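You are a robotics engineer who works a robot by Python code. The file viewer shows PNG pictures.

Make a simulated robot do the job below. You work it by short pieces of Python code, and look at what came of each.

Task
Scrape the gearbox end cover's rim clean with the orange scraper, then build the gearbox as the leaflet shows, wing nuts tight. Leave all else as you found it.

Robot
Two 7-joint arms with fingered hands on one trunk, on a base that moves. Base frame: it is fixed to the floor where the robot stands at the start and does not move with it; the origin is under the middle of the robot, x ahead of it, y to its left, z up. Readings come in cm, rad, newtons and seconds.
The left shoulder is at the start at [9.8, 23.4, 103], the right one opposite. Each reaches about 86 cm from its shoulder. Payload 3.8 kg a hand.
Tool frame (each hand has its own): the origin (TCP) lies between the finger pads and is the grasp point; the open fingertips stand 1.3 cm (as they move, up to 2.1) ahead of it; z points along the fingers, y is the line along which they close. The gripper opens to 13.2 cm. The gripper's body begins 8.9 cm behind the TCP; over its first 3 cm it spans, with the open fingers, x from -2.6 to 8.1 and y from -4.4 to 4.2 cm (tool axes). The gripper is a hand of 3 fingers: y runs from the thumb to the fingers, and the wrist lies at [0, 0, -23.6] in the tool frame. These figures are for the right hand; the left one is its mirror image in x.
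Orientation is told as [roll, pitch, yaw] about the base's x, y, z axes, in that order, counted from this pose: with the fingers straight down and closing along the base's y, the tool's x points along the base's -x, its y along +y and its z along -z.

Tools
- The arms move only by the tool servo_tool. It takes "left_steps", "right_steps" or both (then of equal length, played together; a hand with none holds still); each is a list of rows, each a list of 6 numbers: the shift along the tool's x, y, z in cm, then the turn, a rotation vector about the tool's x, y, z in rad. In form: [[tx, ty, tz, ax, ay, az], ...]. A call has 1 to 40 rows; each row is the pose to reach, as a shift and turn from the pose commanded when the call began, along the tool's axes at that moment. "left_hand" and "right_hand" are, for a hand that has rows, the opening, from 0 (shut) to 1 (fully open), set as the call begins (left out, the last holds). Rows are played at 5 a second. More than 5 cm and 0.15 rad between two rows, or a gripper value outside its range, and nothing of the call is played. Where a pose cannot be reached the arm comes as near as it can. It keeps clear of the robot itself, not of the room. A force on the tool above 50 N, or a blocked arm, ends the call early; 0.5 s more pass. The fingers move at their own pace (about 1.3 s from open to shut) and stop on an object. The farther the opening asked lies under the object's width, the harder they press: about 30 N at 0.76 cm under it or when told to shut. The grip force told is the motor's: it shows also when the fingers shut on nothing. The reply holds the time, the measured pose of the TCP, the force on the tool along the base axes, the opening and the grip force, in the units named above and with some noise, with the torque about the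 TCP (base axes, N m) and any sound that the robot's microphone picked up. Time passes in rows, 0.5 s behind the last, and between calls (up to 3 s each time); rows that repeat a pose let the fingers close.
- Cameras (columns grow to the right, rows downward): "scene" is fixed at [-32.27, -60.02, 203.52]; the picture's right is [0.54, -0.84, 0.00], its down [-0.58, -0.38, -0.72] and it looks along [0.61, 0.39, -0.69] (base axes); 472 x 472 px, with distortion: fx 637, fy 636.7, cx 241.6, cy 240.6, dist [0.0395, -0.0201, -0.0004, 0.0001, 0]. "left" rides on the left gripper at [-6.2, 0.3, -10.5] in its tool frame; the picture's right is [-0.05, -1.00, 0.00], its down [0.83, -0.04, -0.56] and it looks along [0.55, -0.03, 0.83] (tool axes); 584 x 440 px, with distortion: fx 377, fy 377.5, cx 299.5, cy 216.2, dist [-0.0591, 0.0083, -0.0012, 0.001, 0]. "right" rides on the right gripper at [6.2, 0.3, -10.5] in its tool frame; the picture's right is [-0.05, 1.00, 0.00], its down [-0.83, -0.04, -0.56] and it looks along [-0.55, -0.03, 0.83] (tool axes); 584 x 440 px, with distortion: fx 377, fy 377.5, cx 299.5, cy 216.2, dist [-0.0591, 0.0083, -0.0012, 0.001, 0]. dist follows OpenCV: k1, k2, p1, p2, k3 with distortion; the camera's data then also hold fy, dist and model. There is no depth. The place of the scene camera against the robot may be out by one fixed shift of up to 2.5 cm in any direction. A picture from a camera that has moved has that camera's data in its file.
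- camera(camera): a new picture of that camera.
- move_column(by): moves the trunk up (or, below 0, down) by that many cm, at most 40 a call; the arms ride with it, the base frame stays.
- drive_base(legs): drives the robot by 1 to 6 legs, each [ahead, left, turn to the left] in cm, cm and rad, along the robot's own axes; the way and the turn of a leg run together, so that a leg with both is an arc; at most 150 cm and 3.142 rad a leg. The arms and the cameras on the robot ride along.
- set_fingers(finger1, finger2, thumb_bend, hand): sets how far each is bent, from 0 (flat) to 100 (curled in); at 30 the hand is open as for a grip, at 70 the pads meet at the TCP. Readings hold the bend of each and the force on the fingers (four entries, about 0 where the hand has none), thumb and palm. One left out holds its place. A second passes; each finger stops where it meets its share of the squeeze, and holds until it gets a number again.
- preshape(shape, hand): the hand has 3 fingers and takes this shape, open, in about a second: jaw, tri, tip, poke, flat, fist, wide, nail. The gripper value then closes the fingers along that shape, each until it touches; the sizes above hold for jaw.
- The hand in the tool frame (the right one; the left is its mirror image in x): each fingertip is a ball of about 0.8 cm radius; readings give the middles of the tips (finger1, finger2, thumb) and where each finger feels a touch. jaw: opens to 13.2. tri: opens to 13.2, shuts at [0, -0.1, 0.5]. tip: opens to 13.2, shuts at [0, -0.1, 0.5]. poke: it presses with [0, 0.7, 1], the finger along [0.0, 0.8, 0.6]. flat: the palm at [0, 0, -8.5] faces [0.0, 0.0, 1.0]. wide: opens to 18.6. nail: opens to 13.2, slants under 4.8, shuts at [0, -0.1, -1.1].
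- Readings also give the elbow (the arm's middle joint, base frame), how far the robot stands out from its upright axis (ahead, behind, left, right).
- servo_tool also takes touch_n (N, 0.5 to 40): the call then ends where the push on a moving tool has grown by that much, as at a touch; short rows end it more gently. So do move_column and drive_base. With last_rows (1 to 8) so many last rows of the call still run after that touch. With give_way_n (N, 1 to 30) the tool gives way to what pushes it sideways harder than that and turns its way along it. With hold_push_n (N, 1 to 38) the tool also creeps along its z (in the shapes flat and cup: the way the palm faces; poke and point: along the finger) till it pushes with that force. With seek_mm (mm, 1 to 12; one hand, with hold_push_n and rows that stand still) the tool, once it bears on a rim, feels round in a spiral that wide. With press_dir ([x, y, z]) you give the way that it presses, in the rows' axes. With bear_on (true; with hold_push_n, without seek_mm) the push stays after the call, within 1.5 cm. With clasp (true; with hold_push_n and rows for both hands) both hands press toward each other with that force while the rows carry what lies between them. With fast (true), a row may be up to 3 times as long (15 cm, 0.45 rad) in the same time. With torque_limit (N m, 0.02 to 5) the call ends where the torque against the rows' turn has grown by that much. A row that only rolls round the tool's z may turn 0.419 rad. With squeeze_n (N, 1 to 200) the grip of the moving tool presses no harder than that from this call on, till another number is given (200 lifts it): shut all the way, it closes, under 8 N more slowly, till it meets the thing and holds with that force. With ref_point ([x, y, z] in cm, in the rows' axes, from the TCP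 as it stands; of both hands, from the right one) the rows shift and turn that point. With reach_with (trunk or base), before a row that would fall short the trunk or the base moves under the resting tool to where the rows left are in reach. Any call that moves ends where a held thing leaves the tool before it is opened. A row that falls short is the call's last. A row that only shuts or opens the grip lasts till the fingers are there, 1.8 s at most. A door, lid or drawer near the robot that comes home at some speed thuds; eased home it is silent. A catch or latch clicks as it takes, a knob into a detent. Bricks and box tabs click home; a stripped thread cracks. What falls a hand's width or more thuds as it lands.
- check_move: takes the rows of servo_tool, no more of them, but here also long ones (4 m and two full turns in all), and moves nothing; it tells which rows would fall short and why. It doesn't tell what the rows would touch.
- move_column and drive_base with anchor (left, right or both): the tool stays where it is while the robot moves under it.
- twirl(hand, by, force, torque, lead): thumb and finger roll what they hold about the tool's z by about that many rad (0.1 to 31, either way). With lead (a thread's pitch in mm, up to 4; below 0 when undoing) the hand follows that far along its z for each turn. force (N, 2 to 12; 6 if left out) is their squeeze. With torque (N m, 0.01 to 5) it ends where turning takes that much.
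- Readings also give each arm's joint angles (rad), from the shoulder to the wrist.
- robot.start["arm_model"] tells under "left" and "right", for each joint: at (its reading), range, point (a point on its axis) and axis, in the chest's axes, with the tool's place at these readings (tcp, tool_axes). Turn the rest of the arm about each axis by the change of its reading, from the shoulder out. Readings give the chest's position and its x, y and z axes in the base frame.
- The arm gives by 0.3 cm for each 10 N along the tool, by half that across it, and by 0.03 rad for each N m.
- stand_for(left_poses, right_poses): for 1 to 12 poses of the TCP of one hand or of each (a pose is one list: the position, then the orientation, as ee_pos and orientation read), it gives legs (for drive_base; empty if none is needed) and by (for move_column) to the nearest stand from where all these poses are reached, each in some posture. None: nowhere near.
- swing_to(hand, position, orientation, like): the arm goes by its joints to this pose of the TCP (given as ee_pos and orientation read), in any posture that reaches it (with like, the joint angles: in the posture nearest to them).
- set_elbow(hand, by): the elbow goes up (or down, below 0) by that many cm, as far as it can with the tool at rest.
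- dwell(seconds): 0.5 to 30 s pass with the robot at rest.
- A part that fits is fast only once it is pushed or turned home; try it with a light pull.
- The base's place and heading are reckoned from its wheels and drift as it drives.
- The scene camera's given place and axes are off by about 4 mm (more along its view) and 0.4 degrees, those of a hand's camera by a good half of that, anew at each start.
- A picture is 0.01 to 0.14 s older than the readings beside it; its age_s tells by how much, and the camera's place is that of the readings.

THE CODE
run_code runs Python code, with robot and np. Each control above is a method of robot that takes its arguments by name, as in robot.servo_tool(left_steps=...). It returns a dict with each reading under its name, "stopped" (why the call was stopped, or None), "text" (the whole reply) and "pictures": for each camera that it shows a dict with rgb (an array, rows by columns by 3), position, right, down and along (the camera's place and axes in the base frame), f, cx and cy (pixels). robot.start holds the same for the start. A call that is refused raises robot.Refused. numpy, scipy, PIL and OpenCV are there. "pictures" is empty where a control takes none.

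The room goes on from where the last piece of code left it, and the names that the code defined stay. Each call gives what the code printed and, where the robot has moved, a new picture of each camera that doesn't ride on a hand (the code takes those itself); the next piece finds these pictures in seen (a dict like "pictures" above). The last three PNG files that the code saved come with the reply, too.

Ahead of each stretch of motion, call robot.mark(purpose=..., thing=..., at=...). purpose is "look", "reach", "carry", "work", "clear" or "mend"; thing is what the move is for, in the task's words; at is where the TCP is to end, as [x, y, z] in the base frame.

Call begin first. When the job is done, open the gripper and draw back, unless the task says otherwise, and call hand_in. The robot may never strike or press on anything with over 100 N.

Request:
begin()

```text
The code runs in /workdir/runs/start0.
time: 0.0
left_ee_pos: [57.09, 20.6, 97.07]
left_orientation: [0.001, 0.002, 0.0]
left_contact_force: [0.6, -0.3, 0.5]
left_torque: [0.0, 0.01, -0.03]
left_opening: 13.21
left_finger_force: 0.0
left_shape: jaw
left_bend: [30.0, 30.0, 30.0]
left_finger forces: [0.0, 0.0, 0.1, 0.0, 0.0, 0.0]
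left_fingertips: [[-1.14, 7.42, 0.51], [1.25, 7.38, 0.51], [-0.02, -7.59, 0.43]]
left_joint angles: [2.066, 1.077, -0.937, 1.433, -1.485, 1.988, -0.703]
left_elbow: [37.45, 39.54, 108.48]
right_ee_pos: [32.02, -18.87, 105.4]
right_orientation: [0.0, -0.001, 0.001]
right_contact_force: [-0.8, 0.1, 0.0]
right_torque: [0.0, 0.0, 0.0]
right_opening: 13.18
right_finger_force: 0.0
right_shape: jaw
right_bend: [30.0, 30.0, 30.0]
right_finger forces: [0.1, 0.0, 0.0, 0.0, 0.0, 0.0]
right_fingertips: [[1.14, 7.39, 0.47], [-1.22, 7.39, 0.53], [0.0, -7.49, 0.32]]
right_joint angles: [2.257, 1.339, -0.716, 2.173, 2.342, -2.011, 0.047]
right_elbow: [31.19, -45.08, 114.67]
trunk travel left (down, up): [-32.5, 15.7]
robot x, y, heading: [0.21, -0.06, 0.002]
stands out: [65.9, 28.3, 47.0, 52.4]
chest position: [5.08, -0.01, 102.43]
chest axes: [[0.8578, 0.0, -0.514], [0.0, 1.0, 0.0], [0.514, 0.0, 0.8578]]
at 0 s; pictures: scene
```

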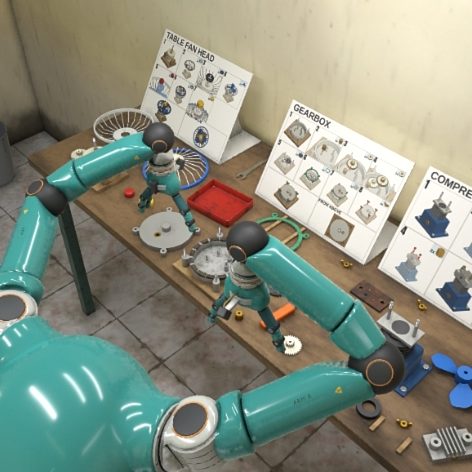

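```python
from PIL import Image
import cv2, json
print({k:(v if k not in('pictures','arm_model','text') else '...') for k,v in robot.start.items()})
print(robot.start['arm_model'])
def save(p,name,scale=1,crop=None):
    im=Image.fromarray(p['rgb'])
    if crop: im=im.crop(crop)
    if scale!=1: im=im.resize((int(im.width*scale),int(im.height*scale)),Image.LANCZOS)
    im.save(name)
def cam(c):
    r=robot.camera(camera=c)
    return r['pictures'][c]
S0=cam('scene');L0=cam('left');R0=cam('right')
print({k:v for k,v in L0.items() if k!='rgb'})
save(S0,'s.png',3);save(L0,'l.png',2);save(R0,'r.png',2)
```

```text
{'stopped': None, 'text': '...', 'time': 0.0, 'left_ee_pos': [57.09, 20.6, 97.07], 'left_orientation': [0.001, 0.002, 0.0], 'left_contact_force': [0.6, -0.3, 0.5], 'left_torque': [0.0, 0.01, -0.03], 'left_opening': 13.21, 'left_finger_force': 0.0, 'left_shape': 'jaw', 'left_bend': [30.0, 30.0, 30.0], 'left_finger forces': [0.0, 0.0, 0.1, 0.0, 0.0, 0.0], 'left_fingertips': [[-1.14, 7.42, 0.51], [1.25, 7.38, 0.51], [-0.02, -7.59, 0.43]], 'left_joint angles': [2.066, 1.077, -0.937, 1.433, -1.485, 1.988, -0.703], 'left_elbow': [37.45, 39.54, 108.48], 'right_ee_pos': [32.02, -18.87, 105.4], 'right_orientation': [0.0, -0.001, 0.001], 'right_contact_force': [-0.8, 0.1, 0.0], 'right_torque': [0.0, 0.0, 0.0], 'right_opening': 13.18, 'right_finger_force': 0.0, 'right_shape': 'jaw', 'right_bend': [30.0, 30.0, 30.0], 'right_finger forces': [0.1, 0.0, 0.0, 0.0, 0.0, 0.0], 'right_fingertips': [[1.14, 7.39, 0.47], [-1.22, 7.39, 0.53], [0.0, -7.49, 0.32]], 'right_joint angles': [2.257, 1.339, -0.716, 2.173, 2.342, -2.011, 0.047], 'right_elbow': [31.19, -45.08, 114.67], 'trunk travel left (down, up)': [-32.5, 15.7], 'robot x, y, heading': [0.21, -0.06, 0.002], 'stands out': [65.9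, 28.3, 47.0, 52.4], 'chest position': [5.08, -0.01, 102.43], 'chest axes': [[0.8578, 0.0, -0.514], [0.0, 1.0, 0.0], [0.514, 0.0, 0.8578]], 'pictures': '...', 'arm_model': '...'}
{'left': {'at': [2.06612, 1.07687, -0.93707, 1.43379, -1.48458, 1.98793, -0.70319], 'range': [[-1.15192, 2.96706], [-0.40143, 2.56563], [-2.56563, 2.56563], [0.03491, 2.51327], [-2.86234, 2.86234], [-2.00713, 2.00713], [-3.00197, 3.00197]], 'point': [[2.0, 17.39, 0.0], [3.79, 23.4, 2.87], [9.86, 28.91, 8.01], [24.66, 39.45, 21.72], [29.26, 34.8, 29.25], [35.32, 20.69, 42.43], [38.14, 20.69, 37.71]], 'axis': [[0.0, -0.9553, -0.2955], [-0.4753, -0.26, 0.8405], [-0.6274, -0.5696, -0.531], [0.7483, -0.2521, -0.6136], [-0.2993, 0.6971, -0.6515], [0.6542, 0.647, 0.3917], [-0.5138, 0.0001, 0.8579]], 'slides': [False, False, False, False, False, False, False], 'tcp': [47.46, 20.69, 22.15], 'tool_axes': [[-0.8579, -0.0004, -0.5138], [-0.0003, 1.0, -0.0003], [0.5138, -0.0001, -0.8579]]}, 'right': {'at': [2.25654, 1.33919, -0.71628, 2.17224, 2.34276, -2.00992, 0.04643], 'range': [[-1.15192, 2.96706], [-0.40143, 2.56563], [-2.56563, 2.56563], [0.03491, 2.51327], [-2.86234, 2.86234], [-2.00713, 2.00713], [-3.00197, 3.00197]], 'point': [[2.0, -17.39, 0.0], [3.58, -23.31, 3.18], [7.37, -30.35, 8.61], [16.11, -45.03, 23.65], [14.58, -37.2, 29.64], [9.42, -18.91, 36.58], [12.25, -18.91, 31.87]], 'axis': [[0.0, -0.9553, 0.2955], [0.6333, -0.2287, -0.7393], [0.3923, -0.7286, 0.5614], [-0.919, -0.3368, 0.2052], [-0.2546, 0.9041, 0.3433], [0.8567, 0.0462, 0.5137], [0.5142, 0.0002, -0.8577]], 'slides': [False, False, False, False, False, False, False], 'tcp': [21.58, -18.9, 16.31], 'tool_axes': [[-0.8577, 0.0001, -0.5142], [0.0, 1.0, 0.0002], [0.5142, 0.0002, -0.8577]]}}
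{'position': array([ 63.39,  21.17, 107.4 ]), 'right': array([ 5.230e-02, -9.986e-01,  3.000e-04]), 'down': array([-0.8306, -0.0434,  0.5551]), 'along': array([-0.5544, -0.0293, -0.8318]), 'f': 377.0, 'cx': 299.5, 'cy': 216.2, 'fy': 377.5, 'dist': array([-0.0591,  0.0083, -0.0012,  0.001 ,  0.    ]), 'model': 'radial', 'age_s': 0.083}
at 0 s; pictures: s.png, l.png, r.png
```

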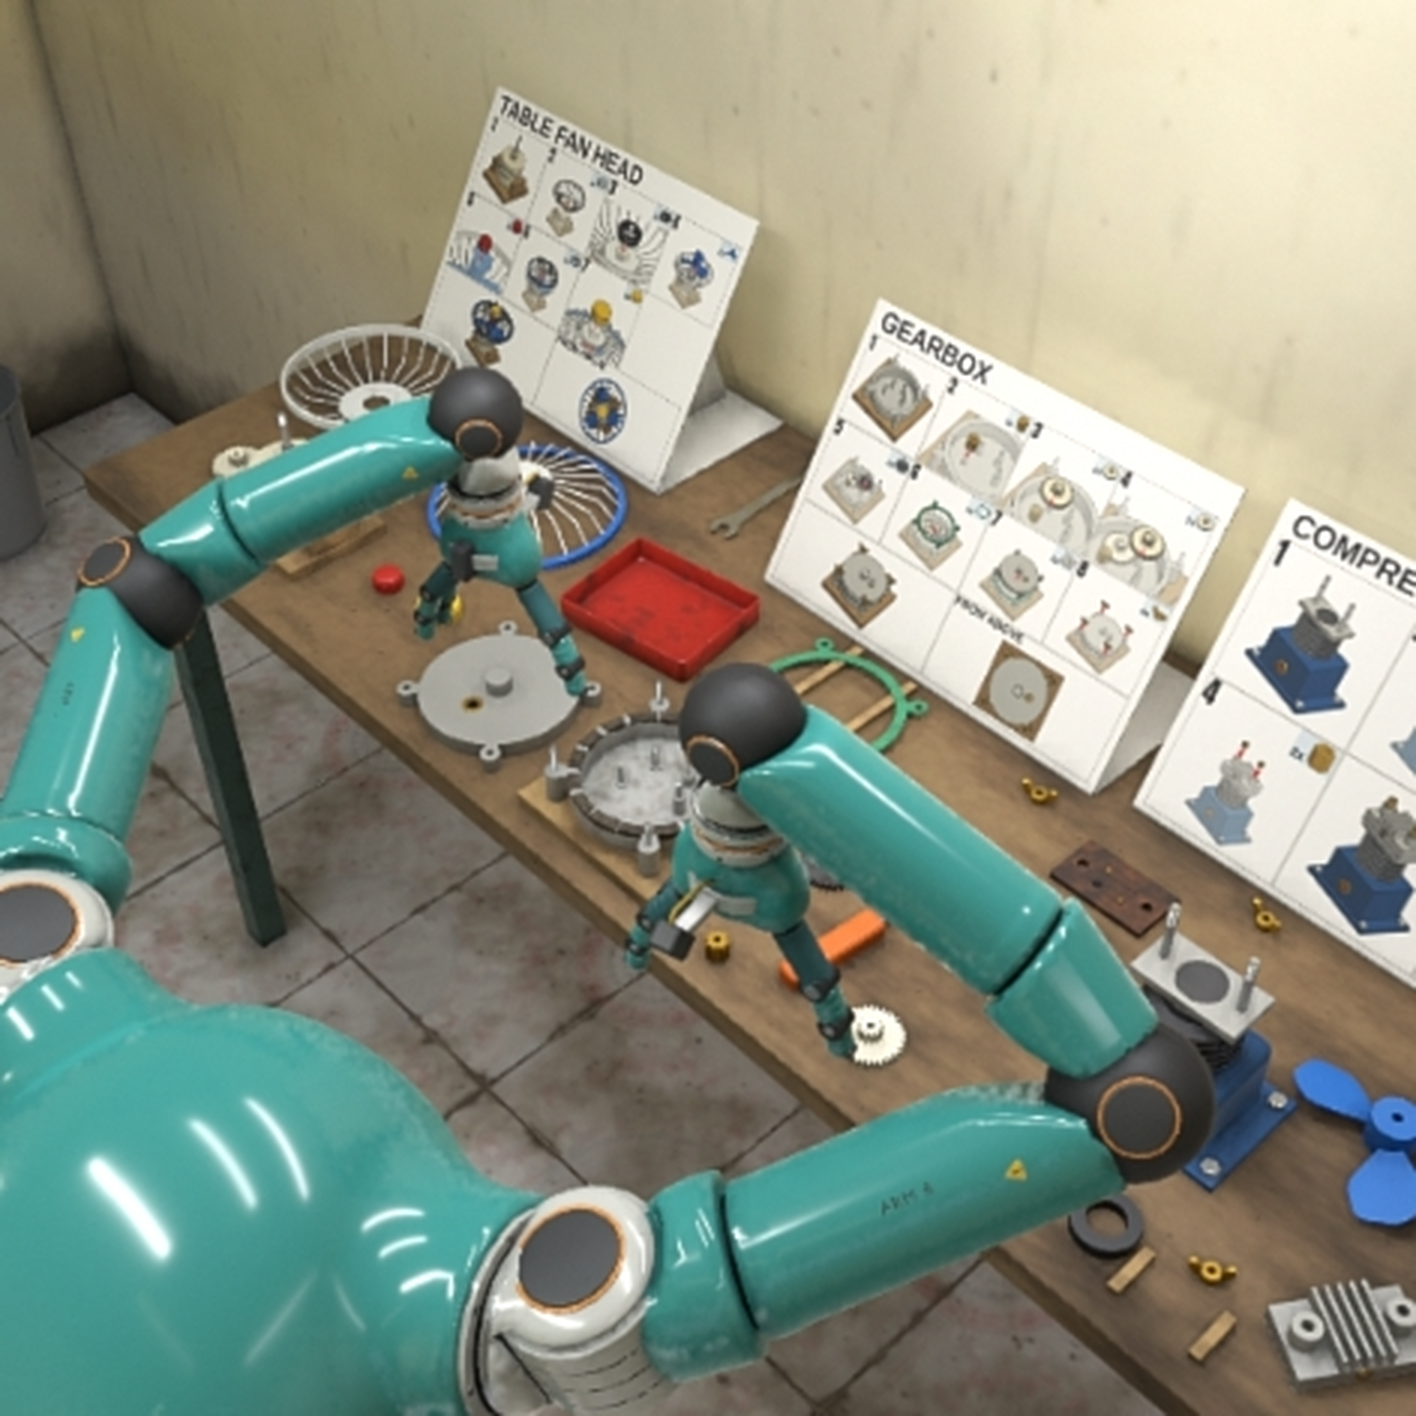

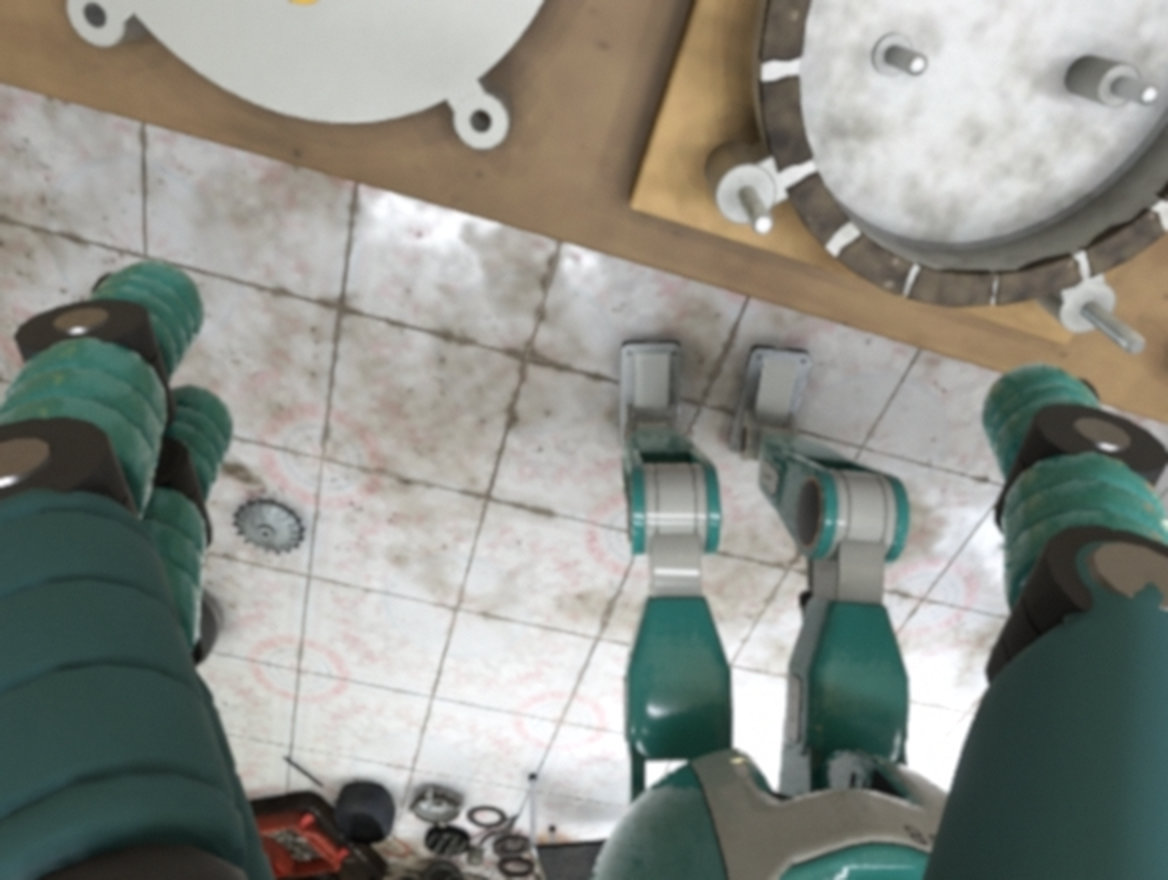

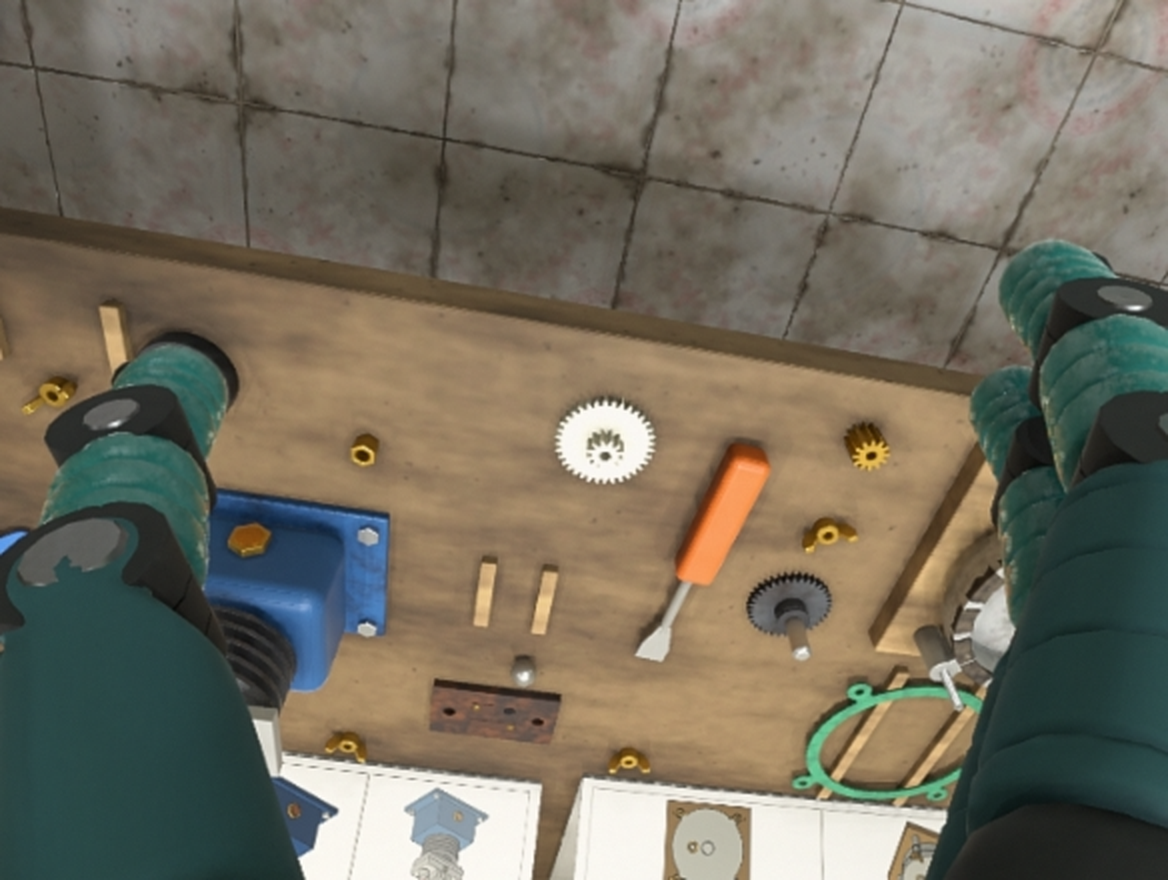

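```python
def avg(c,n=6):
    ps=[cam(c) for _ in range(n)]
    p=dict(ps[0]); p['rgb']=np.mean([q['rgb'].astype(float) for q in ps],0).round().astype(np.uint8)
    return p
S0=avg('scene',10)
save(S0,'s1.png',8,(250,92,420,270))
save(S0,'s2.png',7,(125,170,325,330))
R0=avg('right');L0=avg('left')
save(R0,'r.png',4,(250,180,584,440))
print({k:v for k,v in S0.items() if k!='rgb'})
print({k:v for k,v in R0.items() if k!='rgb'})
```

```text
{'position': array([-32.27, -60.02, 203.52]), 'right': array([ 0.5448, -0.8386,  0.    ]), 'down': array([-0.5782, -0.3757, -0.7242]), 'along': array([ 0.6073,  0.3946, -0.6896]), 'f': 637.0, 'cx': 241.6, 'cy': 240.6, 'fy': 636.7, 'dist': array([ 0.0395, -0.0201, -0.0004,  0.0001,  0.    ]), 'model': 'radial', 'age_s': 0.083}
{'position': array([ 25.94, -18.64, 115.95]), 'right': array([ 5.220e-02,  9.986e-01, -4.000e-04]), 'down': array([ 0.8298, -0.0431,  0.5563]), 'along': array([ 0.5556, -0.0294, -0.8309]), 'f': 377.0, 'cx': 299.5, 'cy': 216.2, 'fy': 377.5, 'dist': array([-0.0591,  0.0083, -0.0012,  0.001 ,  0.    ]), 'model': 'radial', 'age_s': 0.082}
at 0 s; pictures: s1.png, s2.png, r.png
```

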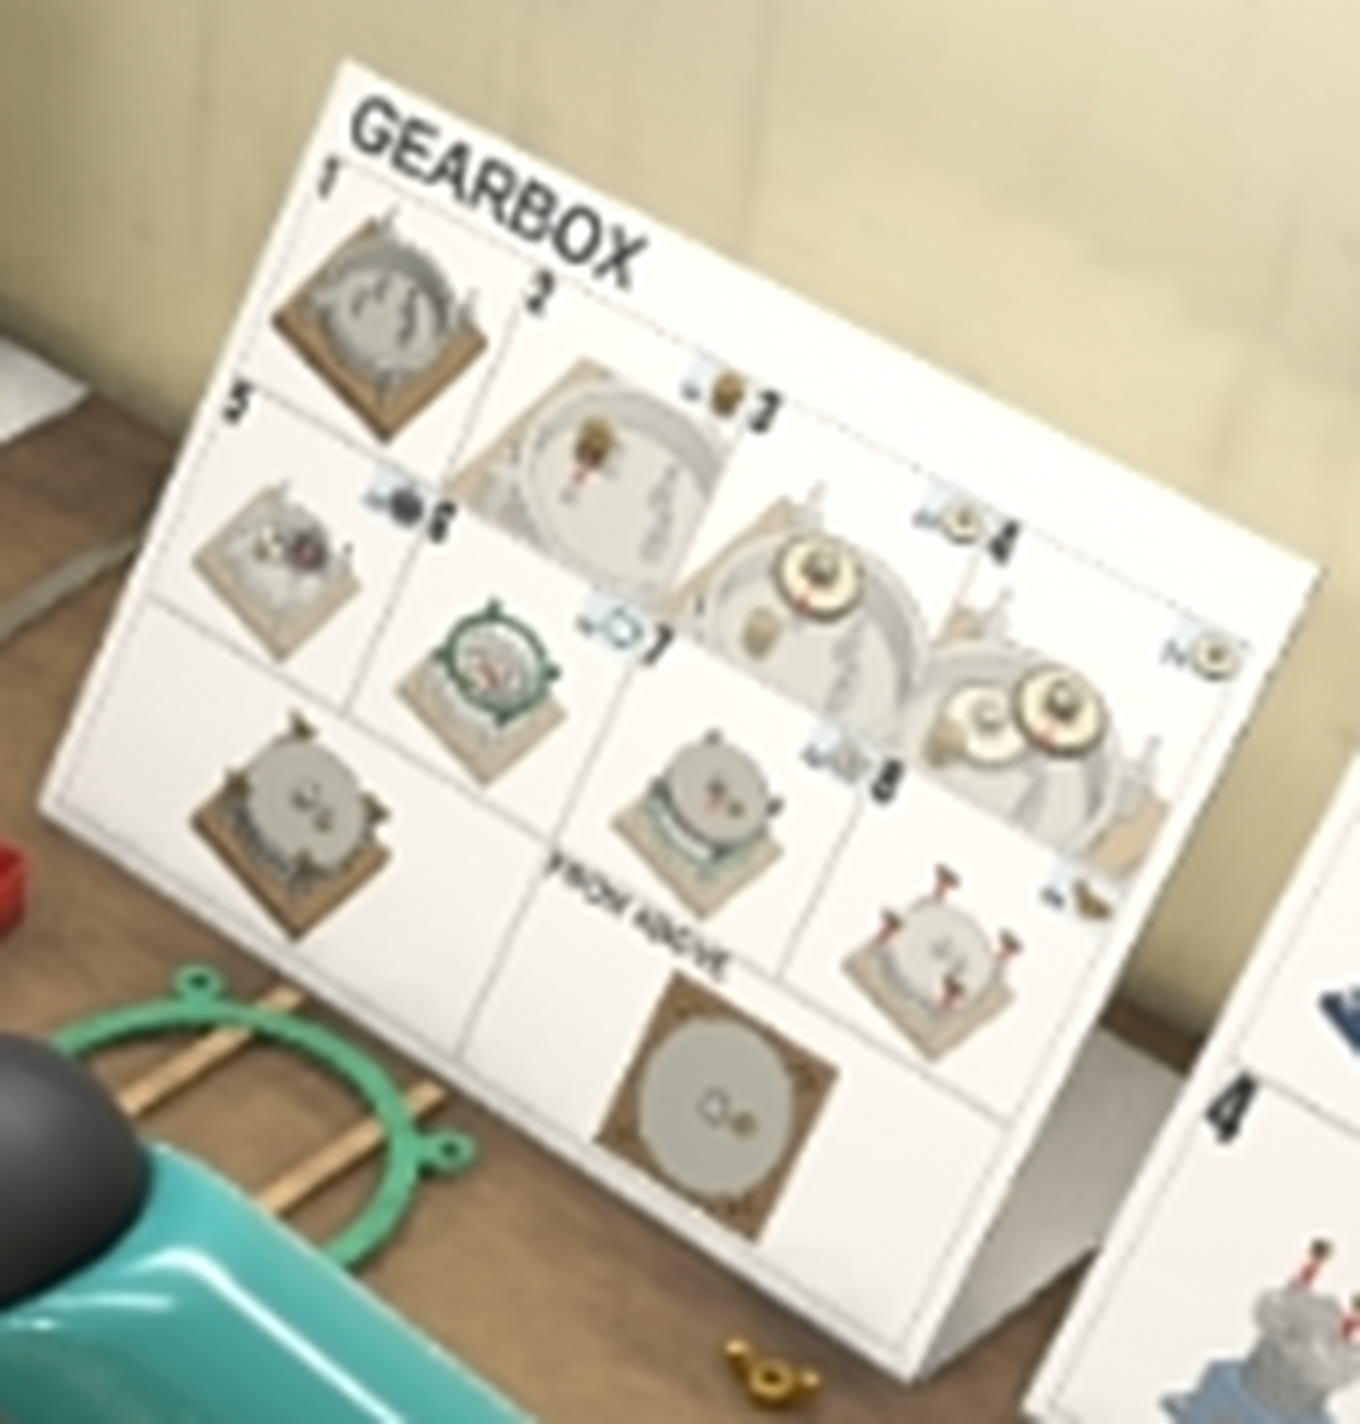

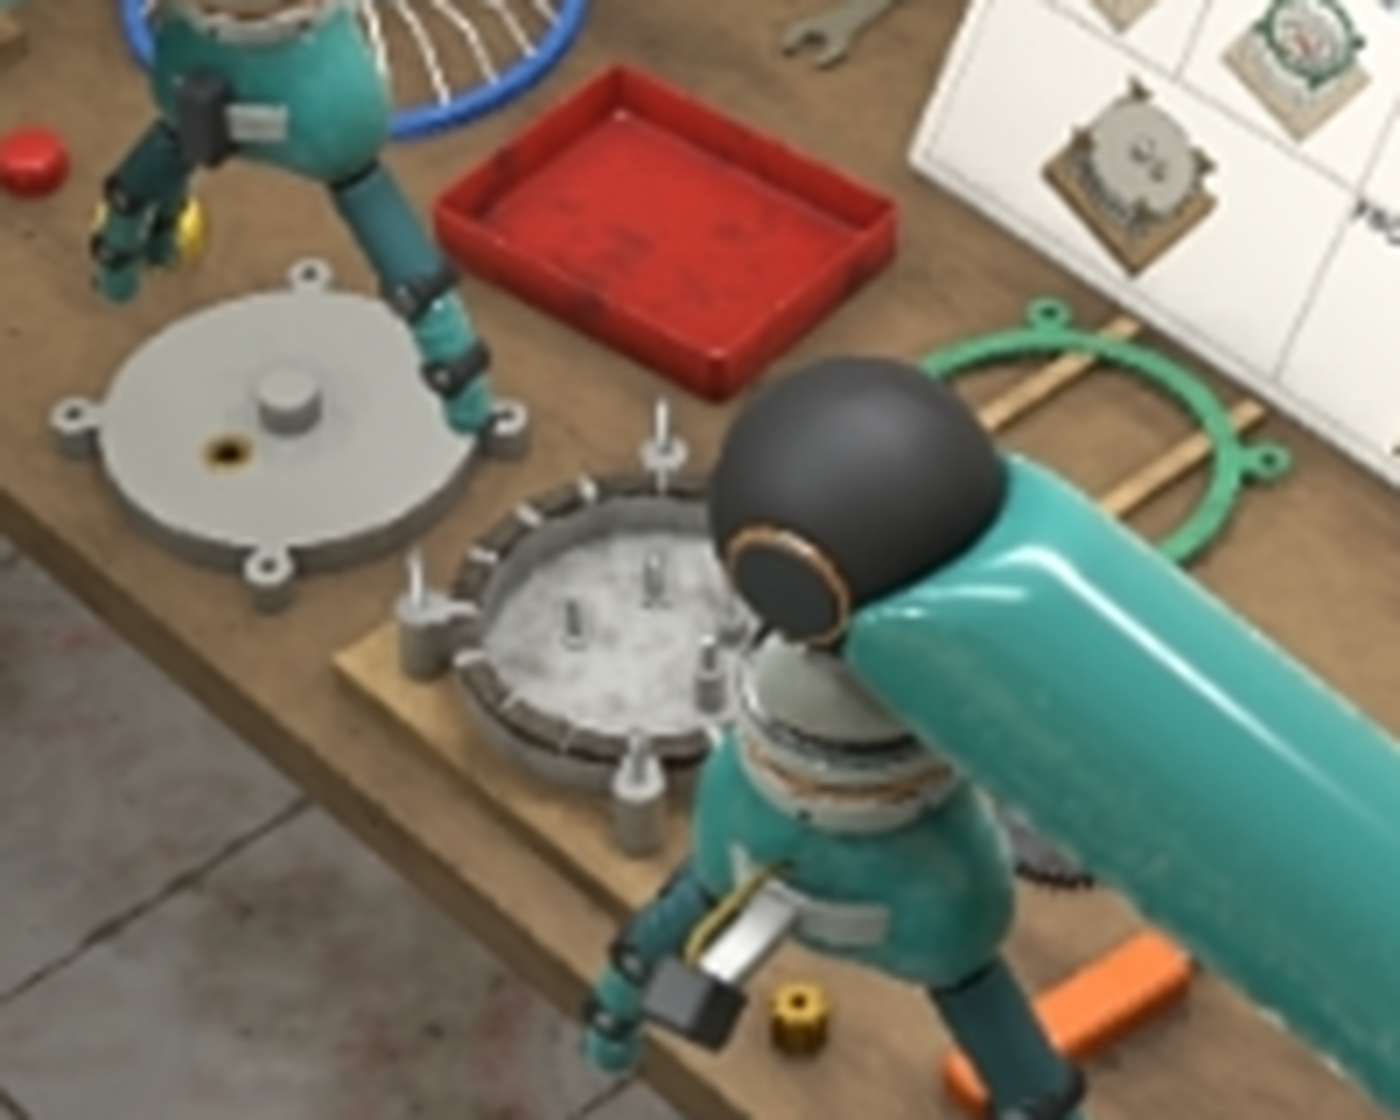

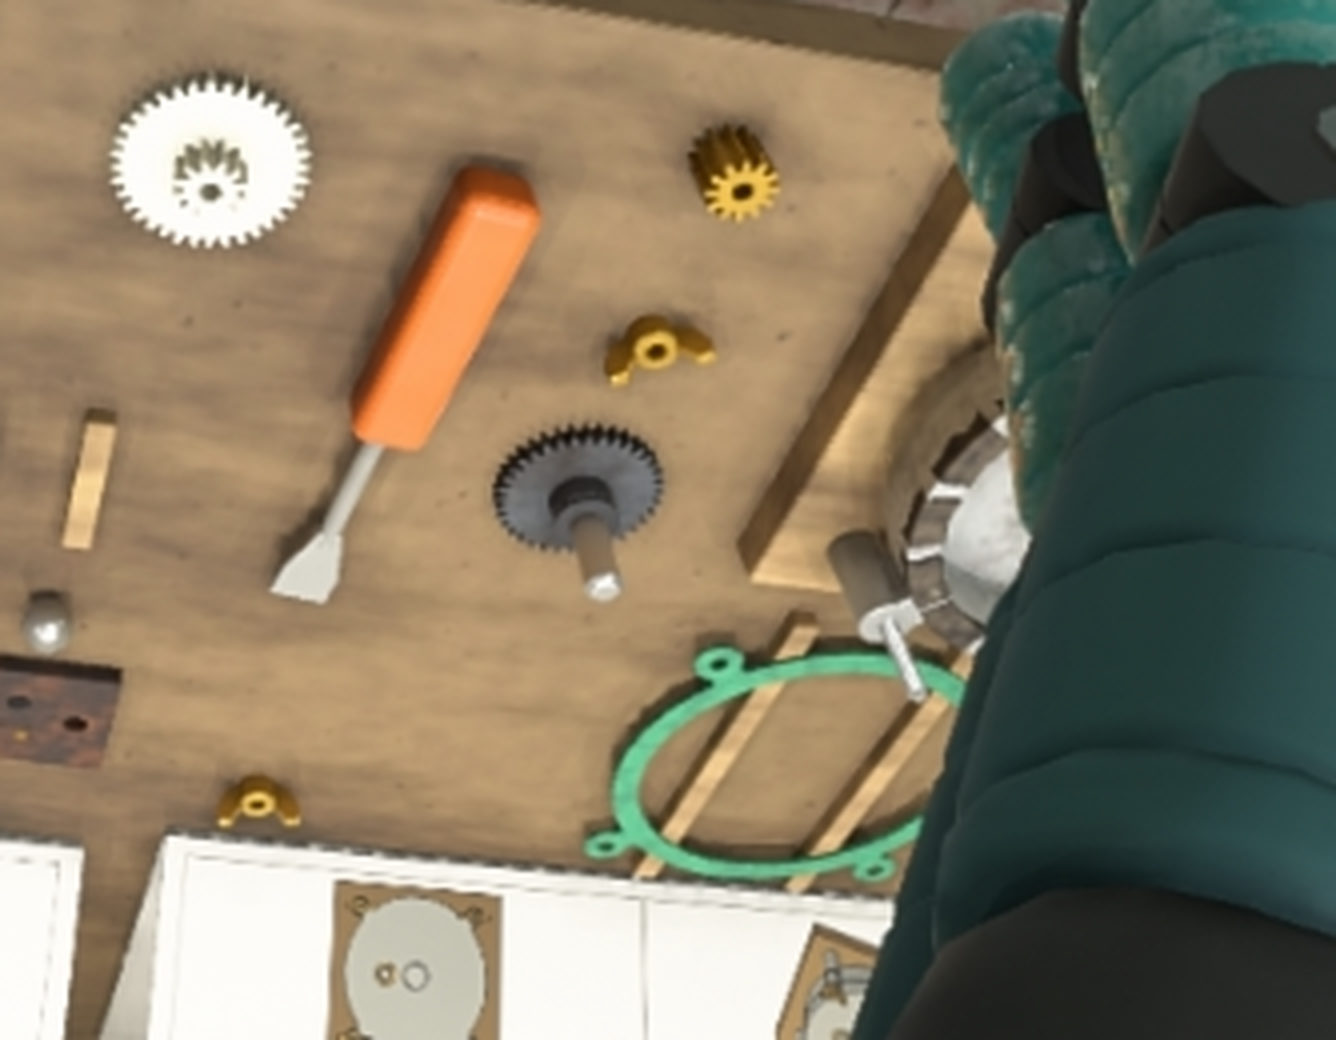

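```python
from scipy.spatial.transform import Rotation as Rot
np.set_printoptions(precision=3,suppress=True,linewidth=150)
def Kof(p): return np.array([[p['f'],0,p['cx']],[0,p.get('fy',p['f']),p['cy']],[0,0,1.]])
def Rc(p): return np.array([p['right'],p['down'],p['along']],float).T
def ray(p,uv):
    n=cv2.undistortPointsIter(np.array([[uv]],float),Kof(p),np.array(p['dist'],float),None,None,(3,50,1e-9))[0,0]
    d=Rc(p)@np.array([n[0],n[1],1]); return np.array(p['position'],float),d/np.linalg.norm(d)
def onz(p,uv,z):
    o,d=ray(p,uv); return o+d*(z-o[2])/d[2]
def proj(p,X):
    X=np.atleast_2d(np.array(X,float)); Xc=(X-p['position'])@Rc(p)
    return cv2.projectPoints(Xc,np.zeros(3),np.zeros(3),Kof(p),np.array(p['dist'],float))[0][:,0].squeeze()
def tri(*obs):
    A=np.zeros((3,3));b=np.zeros(3);rs=[]
    for p,uv in obs:
        o,d=ray(p,uv);M=np.eye(3)-np.outer(d,d);A+=M;b+=M@o;rs.append((o,M))
    X=np.linalg.solve(A,b); return X,[round(float(np.linalg.norm(M@(X-o))),2) for o,M in rs]
def c2(uv,sc,org=(0,0)): return ((uv[0]+.5)/sc-.5+org[0],(uv[1]+.5)/sc-.5+org[1])
print('pinion top',tri((S0,c2((799,1001),7,(125,170))),(R0,c2((742,190),4,(250,180)))))
print('white top',tri((S0,c2((871,1027),3)),(R0,c2((211,191),4,(250,180)))))
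print('wing',tri((S0,c2((1039,793),3)),(R0,c2((257,803),4,(250,180)))))
print('wing2',tri((S0,c2((1267,918),3)),(R0,c2((347,746),2))))
print('wing3',tri((S0,c2((1212,1270),3)),(R0,c2((55,394),2))))
print('gasket ear',tri((S0,c2((1268,459),7,(125,170))),(R0,c2((604,846),4,(250,180)))))
print('gasket ear',tri((S0,c2((1048,313),7,(125,170))),(R0,c2((873,869),4,(250,180)))))
print('lid ear',tri((S0,c2((268,566),7,(125,170))),(L0,c2((481,121),2))))
print('lid ear',tri((S0,c2((74,414),7,(125,170))),(L0,c2((94,14),2))))
print('stud',tri((S0,c2((414,556),7,(125,170))),(L0,c2((763,225),2))))
print('pin',tri((S0,c2((572,605),7,(125,170))),(L0,c2((917,64),2))))
print('board',tri((S0,c2((332,658),7,(125,170))),(L0,c2((633,207),2))))
save(S0,'s1.png',8,(20,90,190,230))
save(S0,'s2.png',8,(310,240,472,472-60))
save(L0,'l.png',4,(300,0,584,220))
```

```text
pinion top (array([54.097, -3.03 , 78.814]), [0.77, 0.77])
white top (array([ 50.308, -19.554,  82.935]), [0.68, 0.68])
wing (array([ 83.316, -18.746,  80.17 ]), [0.74, 0.74])
wing2 (array([ 79.211, -41.317,  81.171]), [0.87, 0.87])
wing3 (array([ 45.624, -49.769,  81.805]), [0.79, 0.79])
gasket ear (array([88.936, -3.556, 79.014]), [0.59, 0.59])
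gasket ear (array([92.91 ,  9.309, 78.2  ]), [0.37, 0.37])
lid ear (array([58.606, 24.384, 83.556]), [0.11, 0.11])
lid ear (array([61.08 , 35.69 , 83.732]), [0.2, 0.2])
stud (array([57.713, 16.546, 88.944]), [0.29, 0.29])
pin (array([61.35 , 12.269, 85.537]), [0.38, 0.38])
board (array([56.186, 19.556, 83.26 ]), [0.18, 0.18])
at 0 s; pictures: s1.png, s2.png, l.png
```

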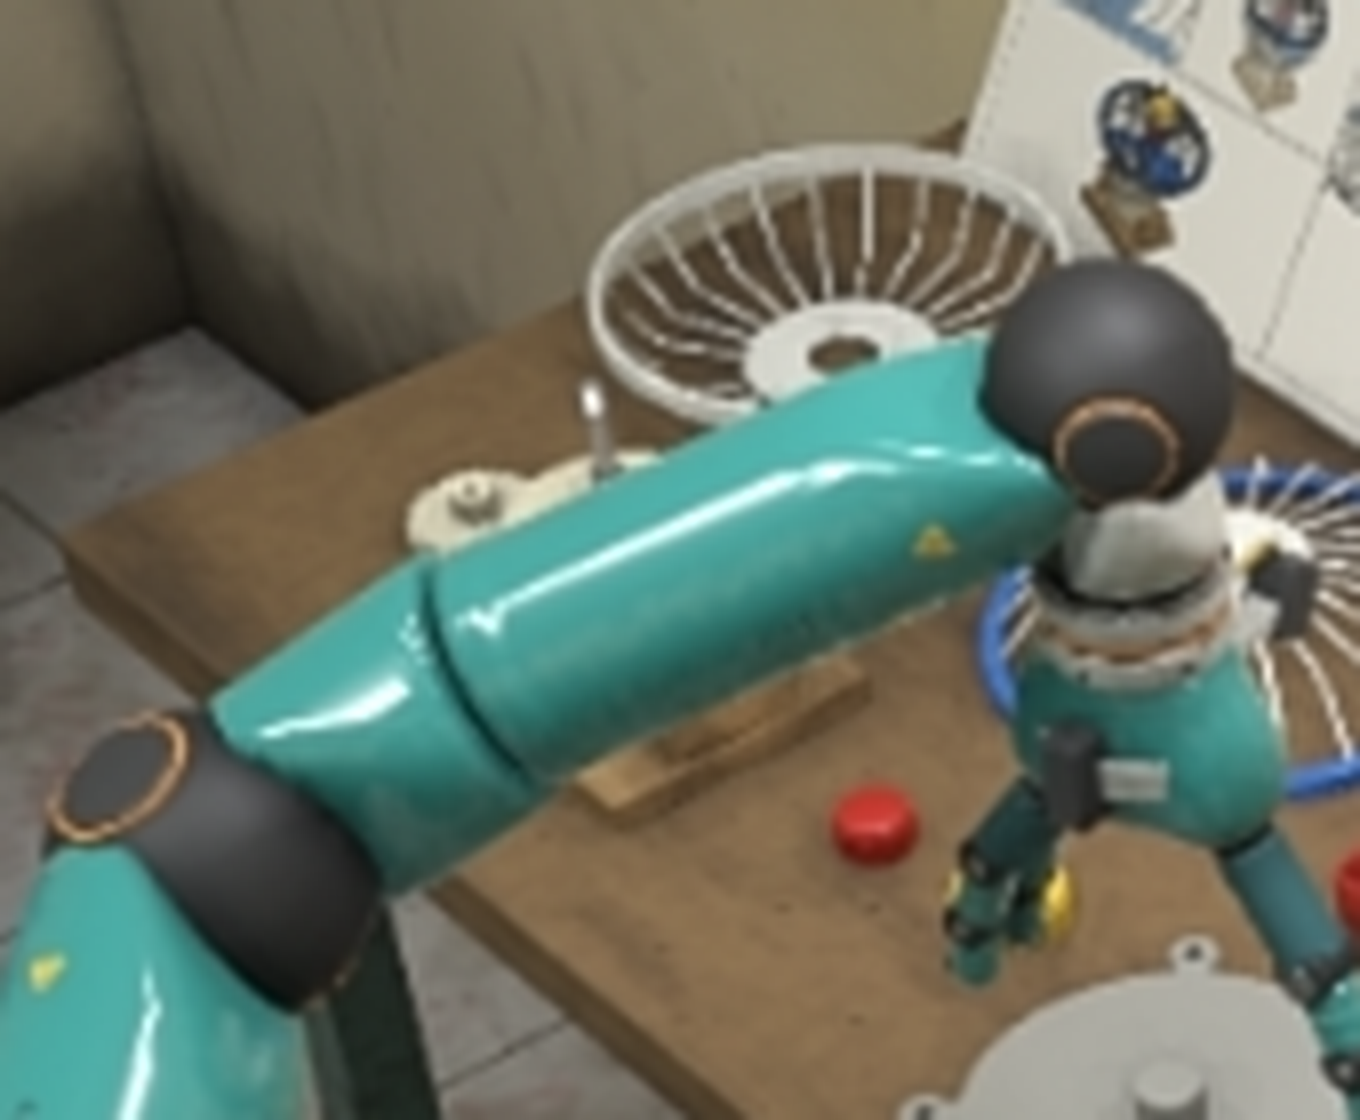

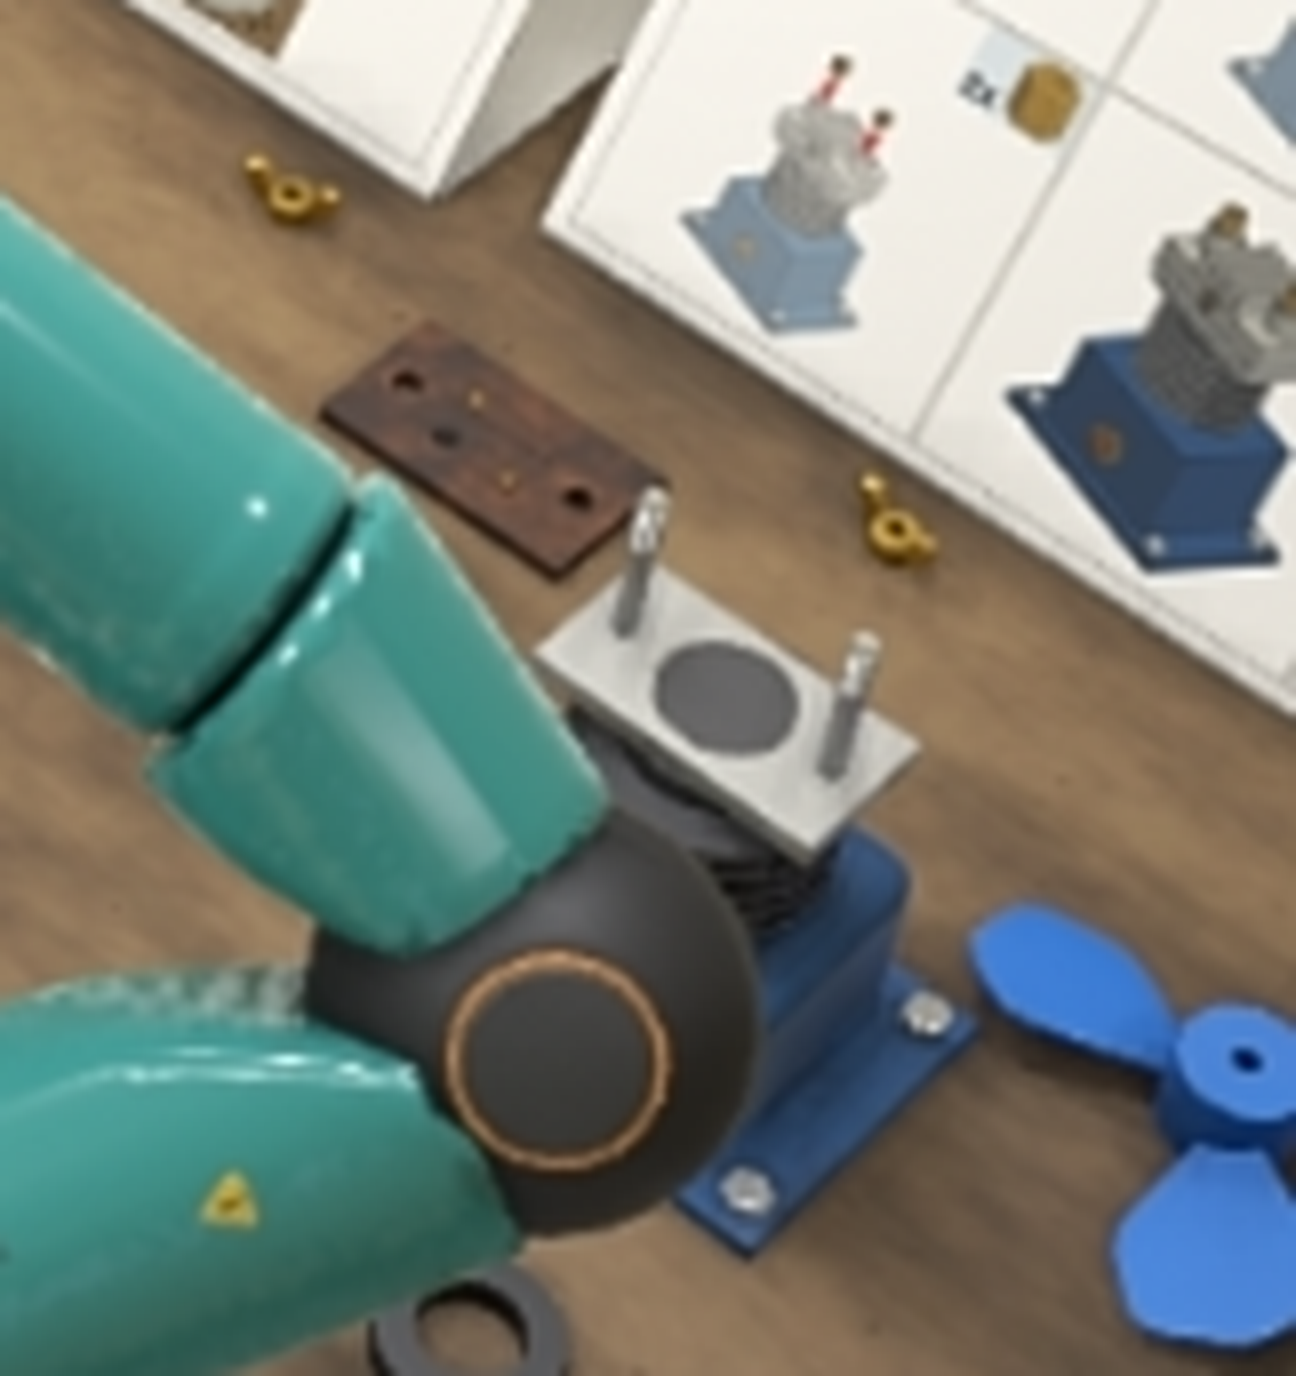

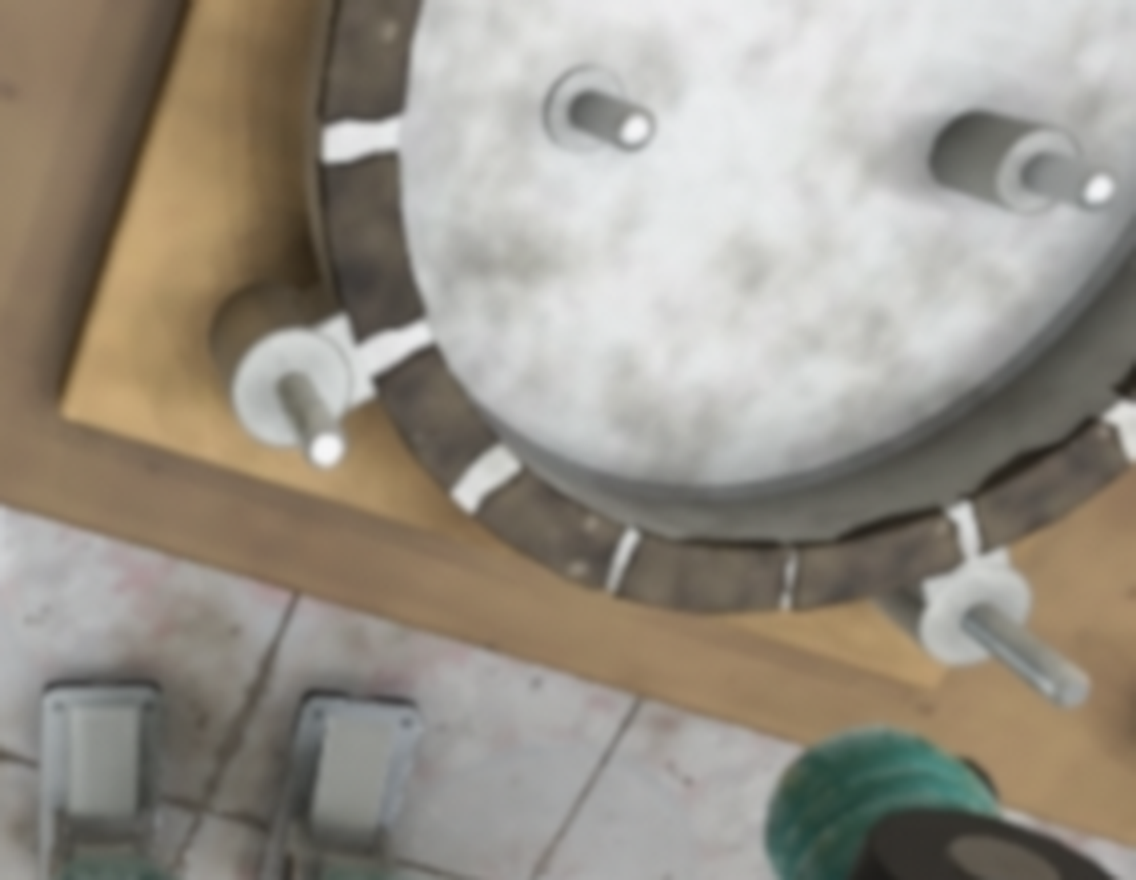

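```python
from scipy.optimize import least_squares
pairs=[(c2((799,1001),7,(125,170)),R0,c2((742,190),4,(250,180))),
(c2((871,1027),3),R0,c2((211,191),4,(250,180))),
(c2((291,195),8,(310,240)),R0,c2((257,803),4,(250,180))),
(c2((895,529),8,(310,240)),R0,c2((347,746),2)),
(c2((1212,1270),3),R0,c2((55,394),2)),
(c2((406,380),8,(310,240)),R0,c2((74,723),4,(250,180))),
(c2((577,497),8,(310,240)),R0,c2((448,712),2)),
(c2((1268,459),7,(125,170)),R0,c2((604,846),4,(250,180))),
(c2((1048,313),7,(125,170)),R0,c2((873,869),4,(250,180))),
(c2((268,566),7,(125,170)),L0,c2((481,121),2)),
(c2((74,414),7,(125,170)),L0,c2((94,14),2)),
(c2((414,556),7,(125,170)),L0,c2((326,448),4,(300,0))),
(c2((418,608),7,(125,170)),L0,c2((292,386),4,(300,0))),
(c2((640,772),7,(125,170)),L0,c2((975,615),4,(300,0))),
(c2((573,632),7,(125,170)),L0,c2((586,108),4,(300,0))),
(c2((332,658),7,(125,170)),L0,c2((62,412),4,(300,0)))]
def Rori(o): return Rot.from_euler('xyz',o).as_matrix()@np.diag([-1.,1,-1])
st=robot.start
def tipw(st,h,i): return np.array(st[h+'_ee_pos'])+Rori(st[h+'_orientation'])@np.array(st[h+'_fingertips'][i])
known=[(tipw(st,'left',2),c2((468,410),7,(125,170))),(tipw(st,'left',1),c2((118,280),7,(125,170))),(tipw(st,'right',0),c2((612,1045),7,(125,170))),(tipw(st,'right',2),c2((842,1045),3))]
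def adj(p,x):
    q=dict(p);R=Rot.from_rotvec(x[3:6]).as_matrix()
    q['position']=np.array(p['position'])+x[:3]
    for k in('right','down','along'): q[k]=R@np.array(p[k])
    return q
def res(x):
    S=adj(S0,x);r=[]
    for us,p,uh in pairs:
        o1,d1=ray(S,us);o2,d2=ray(p,uh);n=np.cross(d1,d2);r.append((o1-o2)@n/np.linalg.norm(n)/0.2)
    for X,u in known: r+=list((proj(S,X)-u)/1.0)
    r+=list(x[:3]/1.5)+list(x[3:]/0.007)
    return np.array(r)
sol=least_squares(res,np.zeros(6));print(sol.x,res(sol.x));SX=sol.x
S0c=adj(S0,SX)
for us,p,uh in pairs: print(tri((S0c,us),(p,uh)))
```

```text
[-0.711  0.129  0.483 -0.002  0.009 -0.004] [-0.345  1.201 -0.041  0.112  0.151 -0.519  0.121 -0.6   -1.044 -0.334 -0.565 -0.269 -0.029 -1.419 -0.014 -0.246  0.769  0.006  0.231  0.047  0.123
  0.064 -0.338 -0.436 -0.474  0.086  0.322 -0.338  1.315 -0.594]
(array([48.762, -6.017, 84.946]), [0.03, 0.03])
(array([ 50.126, -19.614,  81.815]), [0.12, 0.12])
(array([ 80.874, -19.234,  81.091]), [0.0, 0.0])
(array([ 78.016, -41.421,  81.04 ]), [0.01, 0.01])
(array([ 45.268, -50.226,  80.788]), [0.02, 0.02])
(array([ 75.426, -25.996,  81.017]), [0.05, 0.05])
(array([ 73.856, -32.579,  81.068]), [0.01, 0.01])
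(array([84.779, -4.968, 81.192]), [0.06, 0.06])
(array([87.716,  6.899, 81.08 ]), [0.1, 0.1])
(array([58.176, 24.717, 81.644]), [0.03, 0.03])
(array([60.931, 36.717, 81.546]), [0.06, 0.06])
(array([57.124, 16.418, 87.512]), [0.03, 0.03])
(array([57.143, 16.445, 84.734]), [0.0, 0.0])
(array([54.371,  4.611, 85.115]), [0.14, 0.14])
(array([60.984, 12.164, 82.486]), [0.0, 0.0])
(array([55.618, 19.659, 81.566]), [0.02, 0.02])
at 0 s; pictures: none, as the robot has not moved
```

```python
def ortho(p,x0,x1,y0,y1,z,ppc=10,grid=5,name=None):
    xs=np.arange(x1,x0,-1/ppc);ys=np.arange(y1,y0,-1/ppc)
    XX,YY=np.meshgrid(xs,ys,indexing='ij')
    P=np.stack([XX,YY,np.full_like(XX,z)],-1).reshape(-1,3)
    Xc=(P-p['position'])@Rc(p);x=Xc[:,0]/Xc[:,2];y=Xc[:,1]/Xc[:,2]
    k1,k2,p1,p2,k3=p['dist'];r2=x*x+y*y;f=1+k1*r2+k2*r2*r2
    u=p['f']*(x*f+2*p1*x*y+p2*(r2+2*x*x))+p['cx'];v=p['fy']*(y*f+p1*(r2+2*y*y)+2*p2*x*y)+p['cy']
    bad=(Xc[:,2]<=0)|(r2>2);u[bad]=-9
    im=cv2.remap(p['rgb'],u.reshape(XX.shape).astype(np.float32),v.reshape(XX.shape).astype(np.float32),cv2.INTER_CUBIC)
    if grid:
        ov=im.copy()
        for gx in np.arange(np.ceil(x0/grid)*grid,x1,grid):
            r=int(round((x1-gx)*ppc));cv2.line(ov,(0,r),(im.shape[1],r),(0,255,255),1);cv2.putText(im,'%g'%gx,(2,r-2),0,.45,(255,0,255),1);cv2.putText(ov,'%g'%gx,(2,r-2),0,.45,(255,0,255),1)
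        for gy in np.arange(np.ceil(y0/grid)*grid,y1,grid):
            c=int(round((y1-gy)*ppc));cv2.line(ov,(c,0),(c,im.shape[0]),(0,255,255),1);cv2.putText(im,'%g'%gy,(c+2,12),0,.45,(255,0,255),1);cv2.putText(ov,'%g'%gy,(c+2,12),0,.45,(255,0,255),1)
        im=cv2.addWeighted(im,.7,ov,.3,0)
    if name: Image.fromarray(im).save(name)
    return im
ortho(S0c,30,120,-80,105,80.5,8,10,'a.png')
ortho(R0,38,92,-58,14,80.5,20,5,'b.png');
print(onz(S0c,c2((475,497),8,(20,90)),81.8))
```

```text
[79.157 74.881 81.8  ]
at 0 s; pictures: a.png, b.png
```

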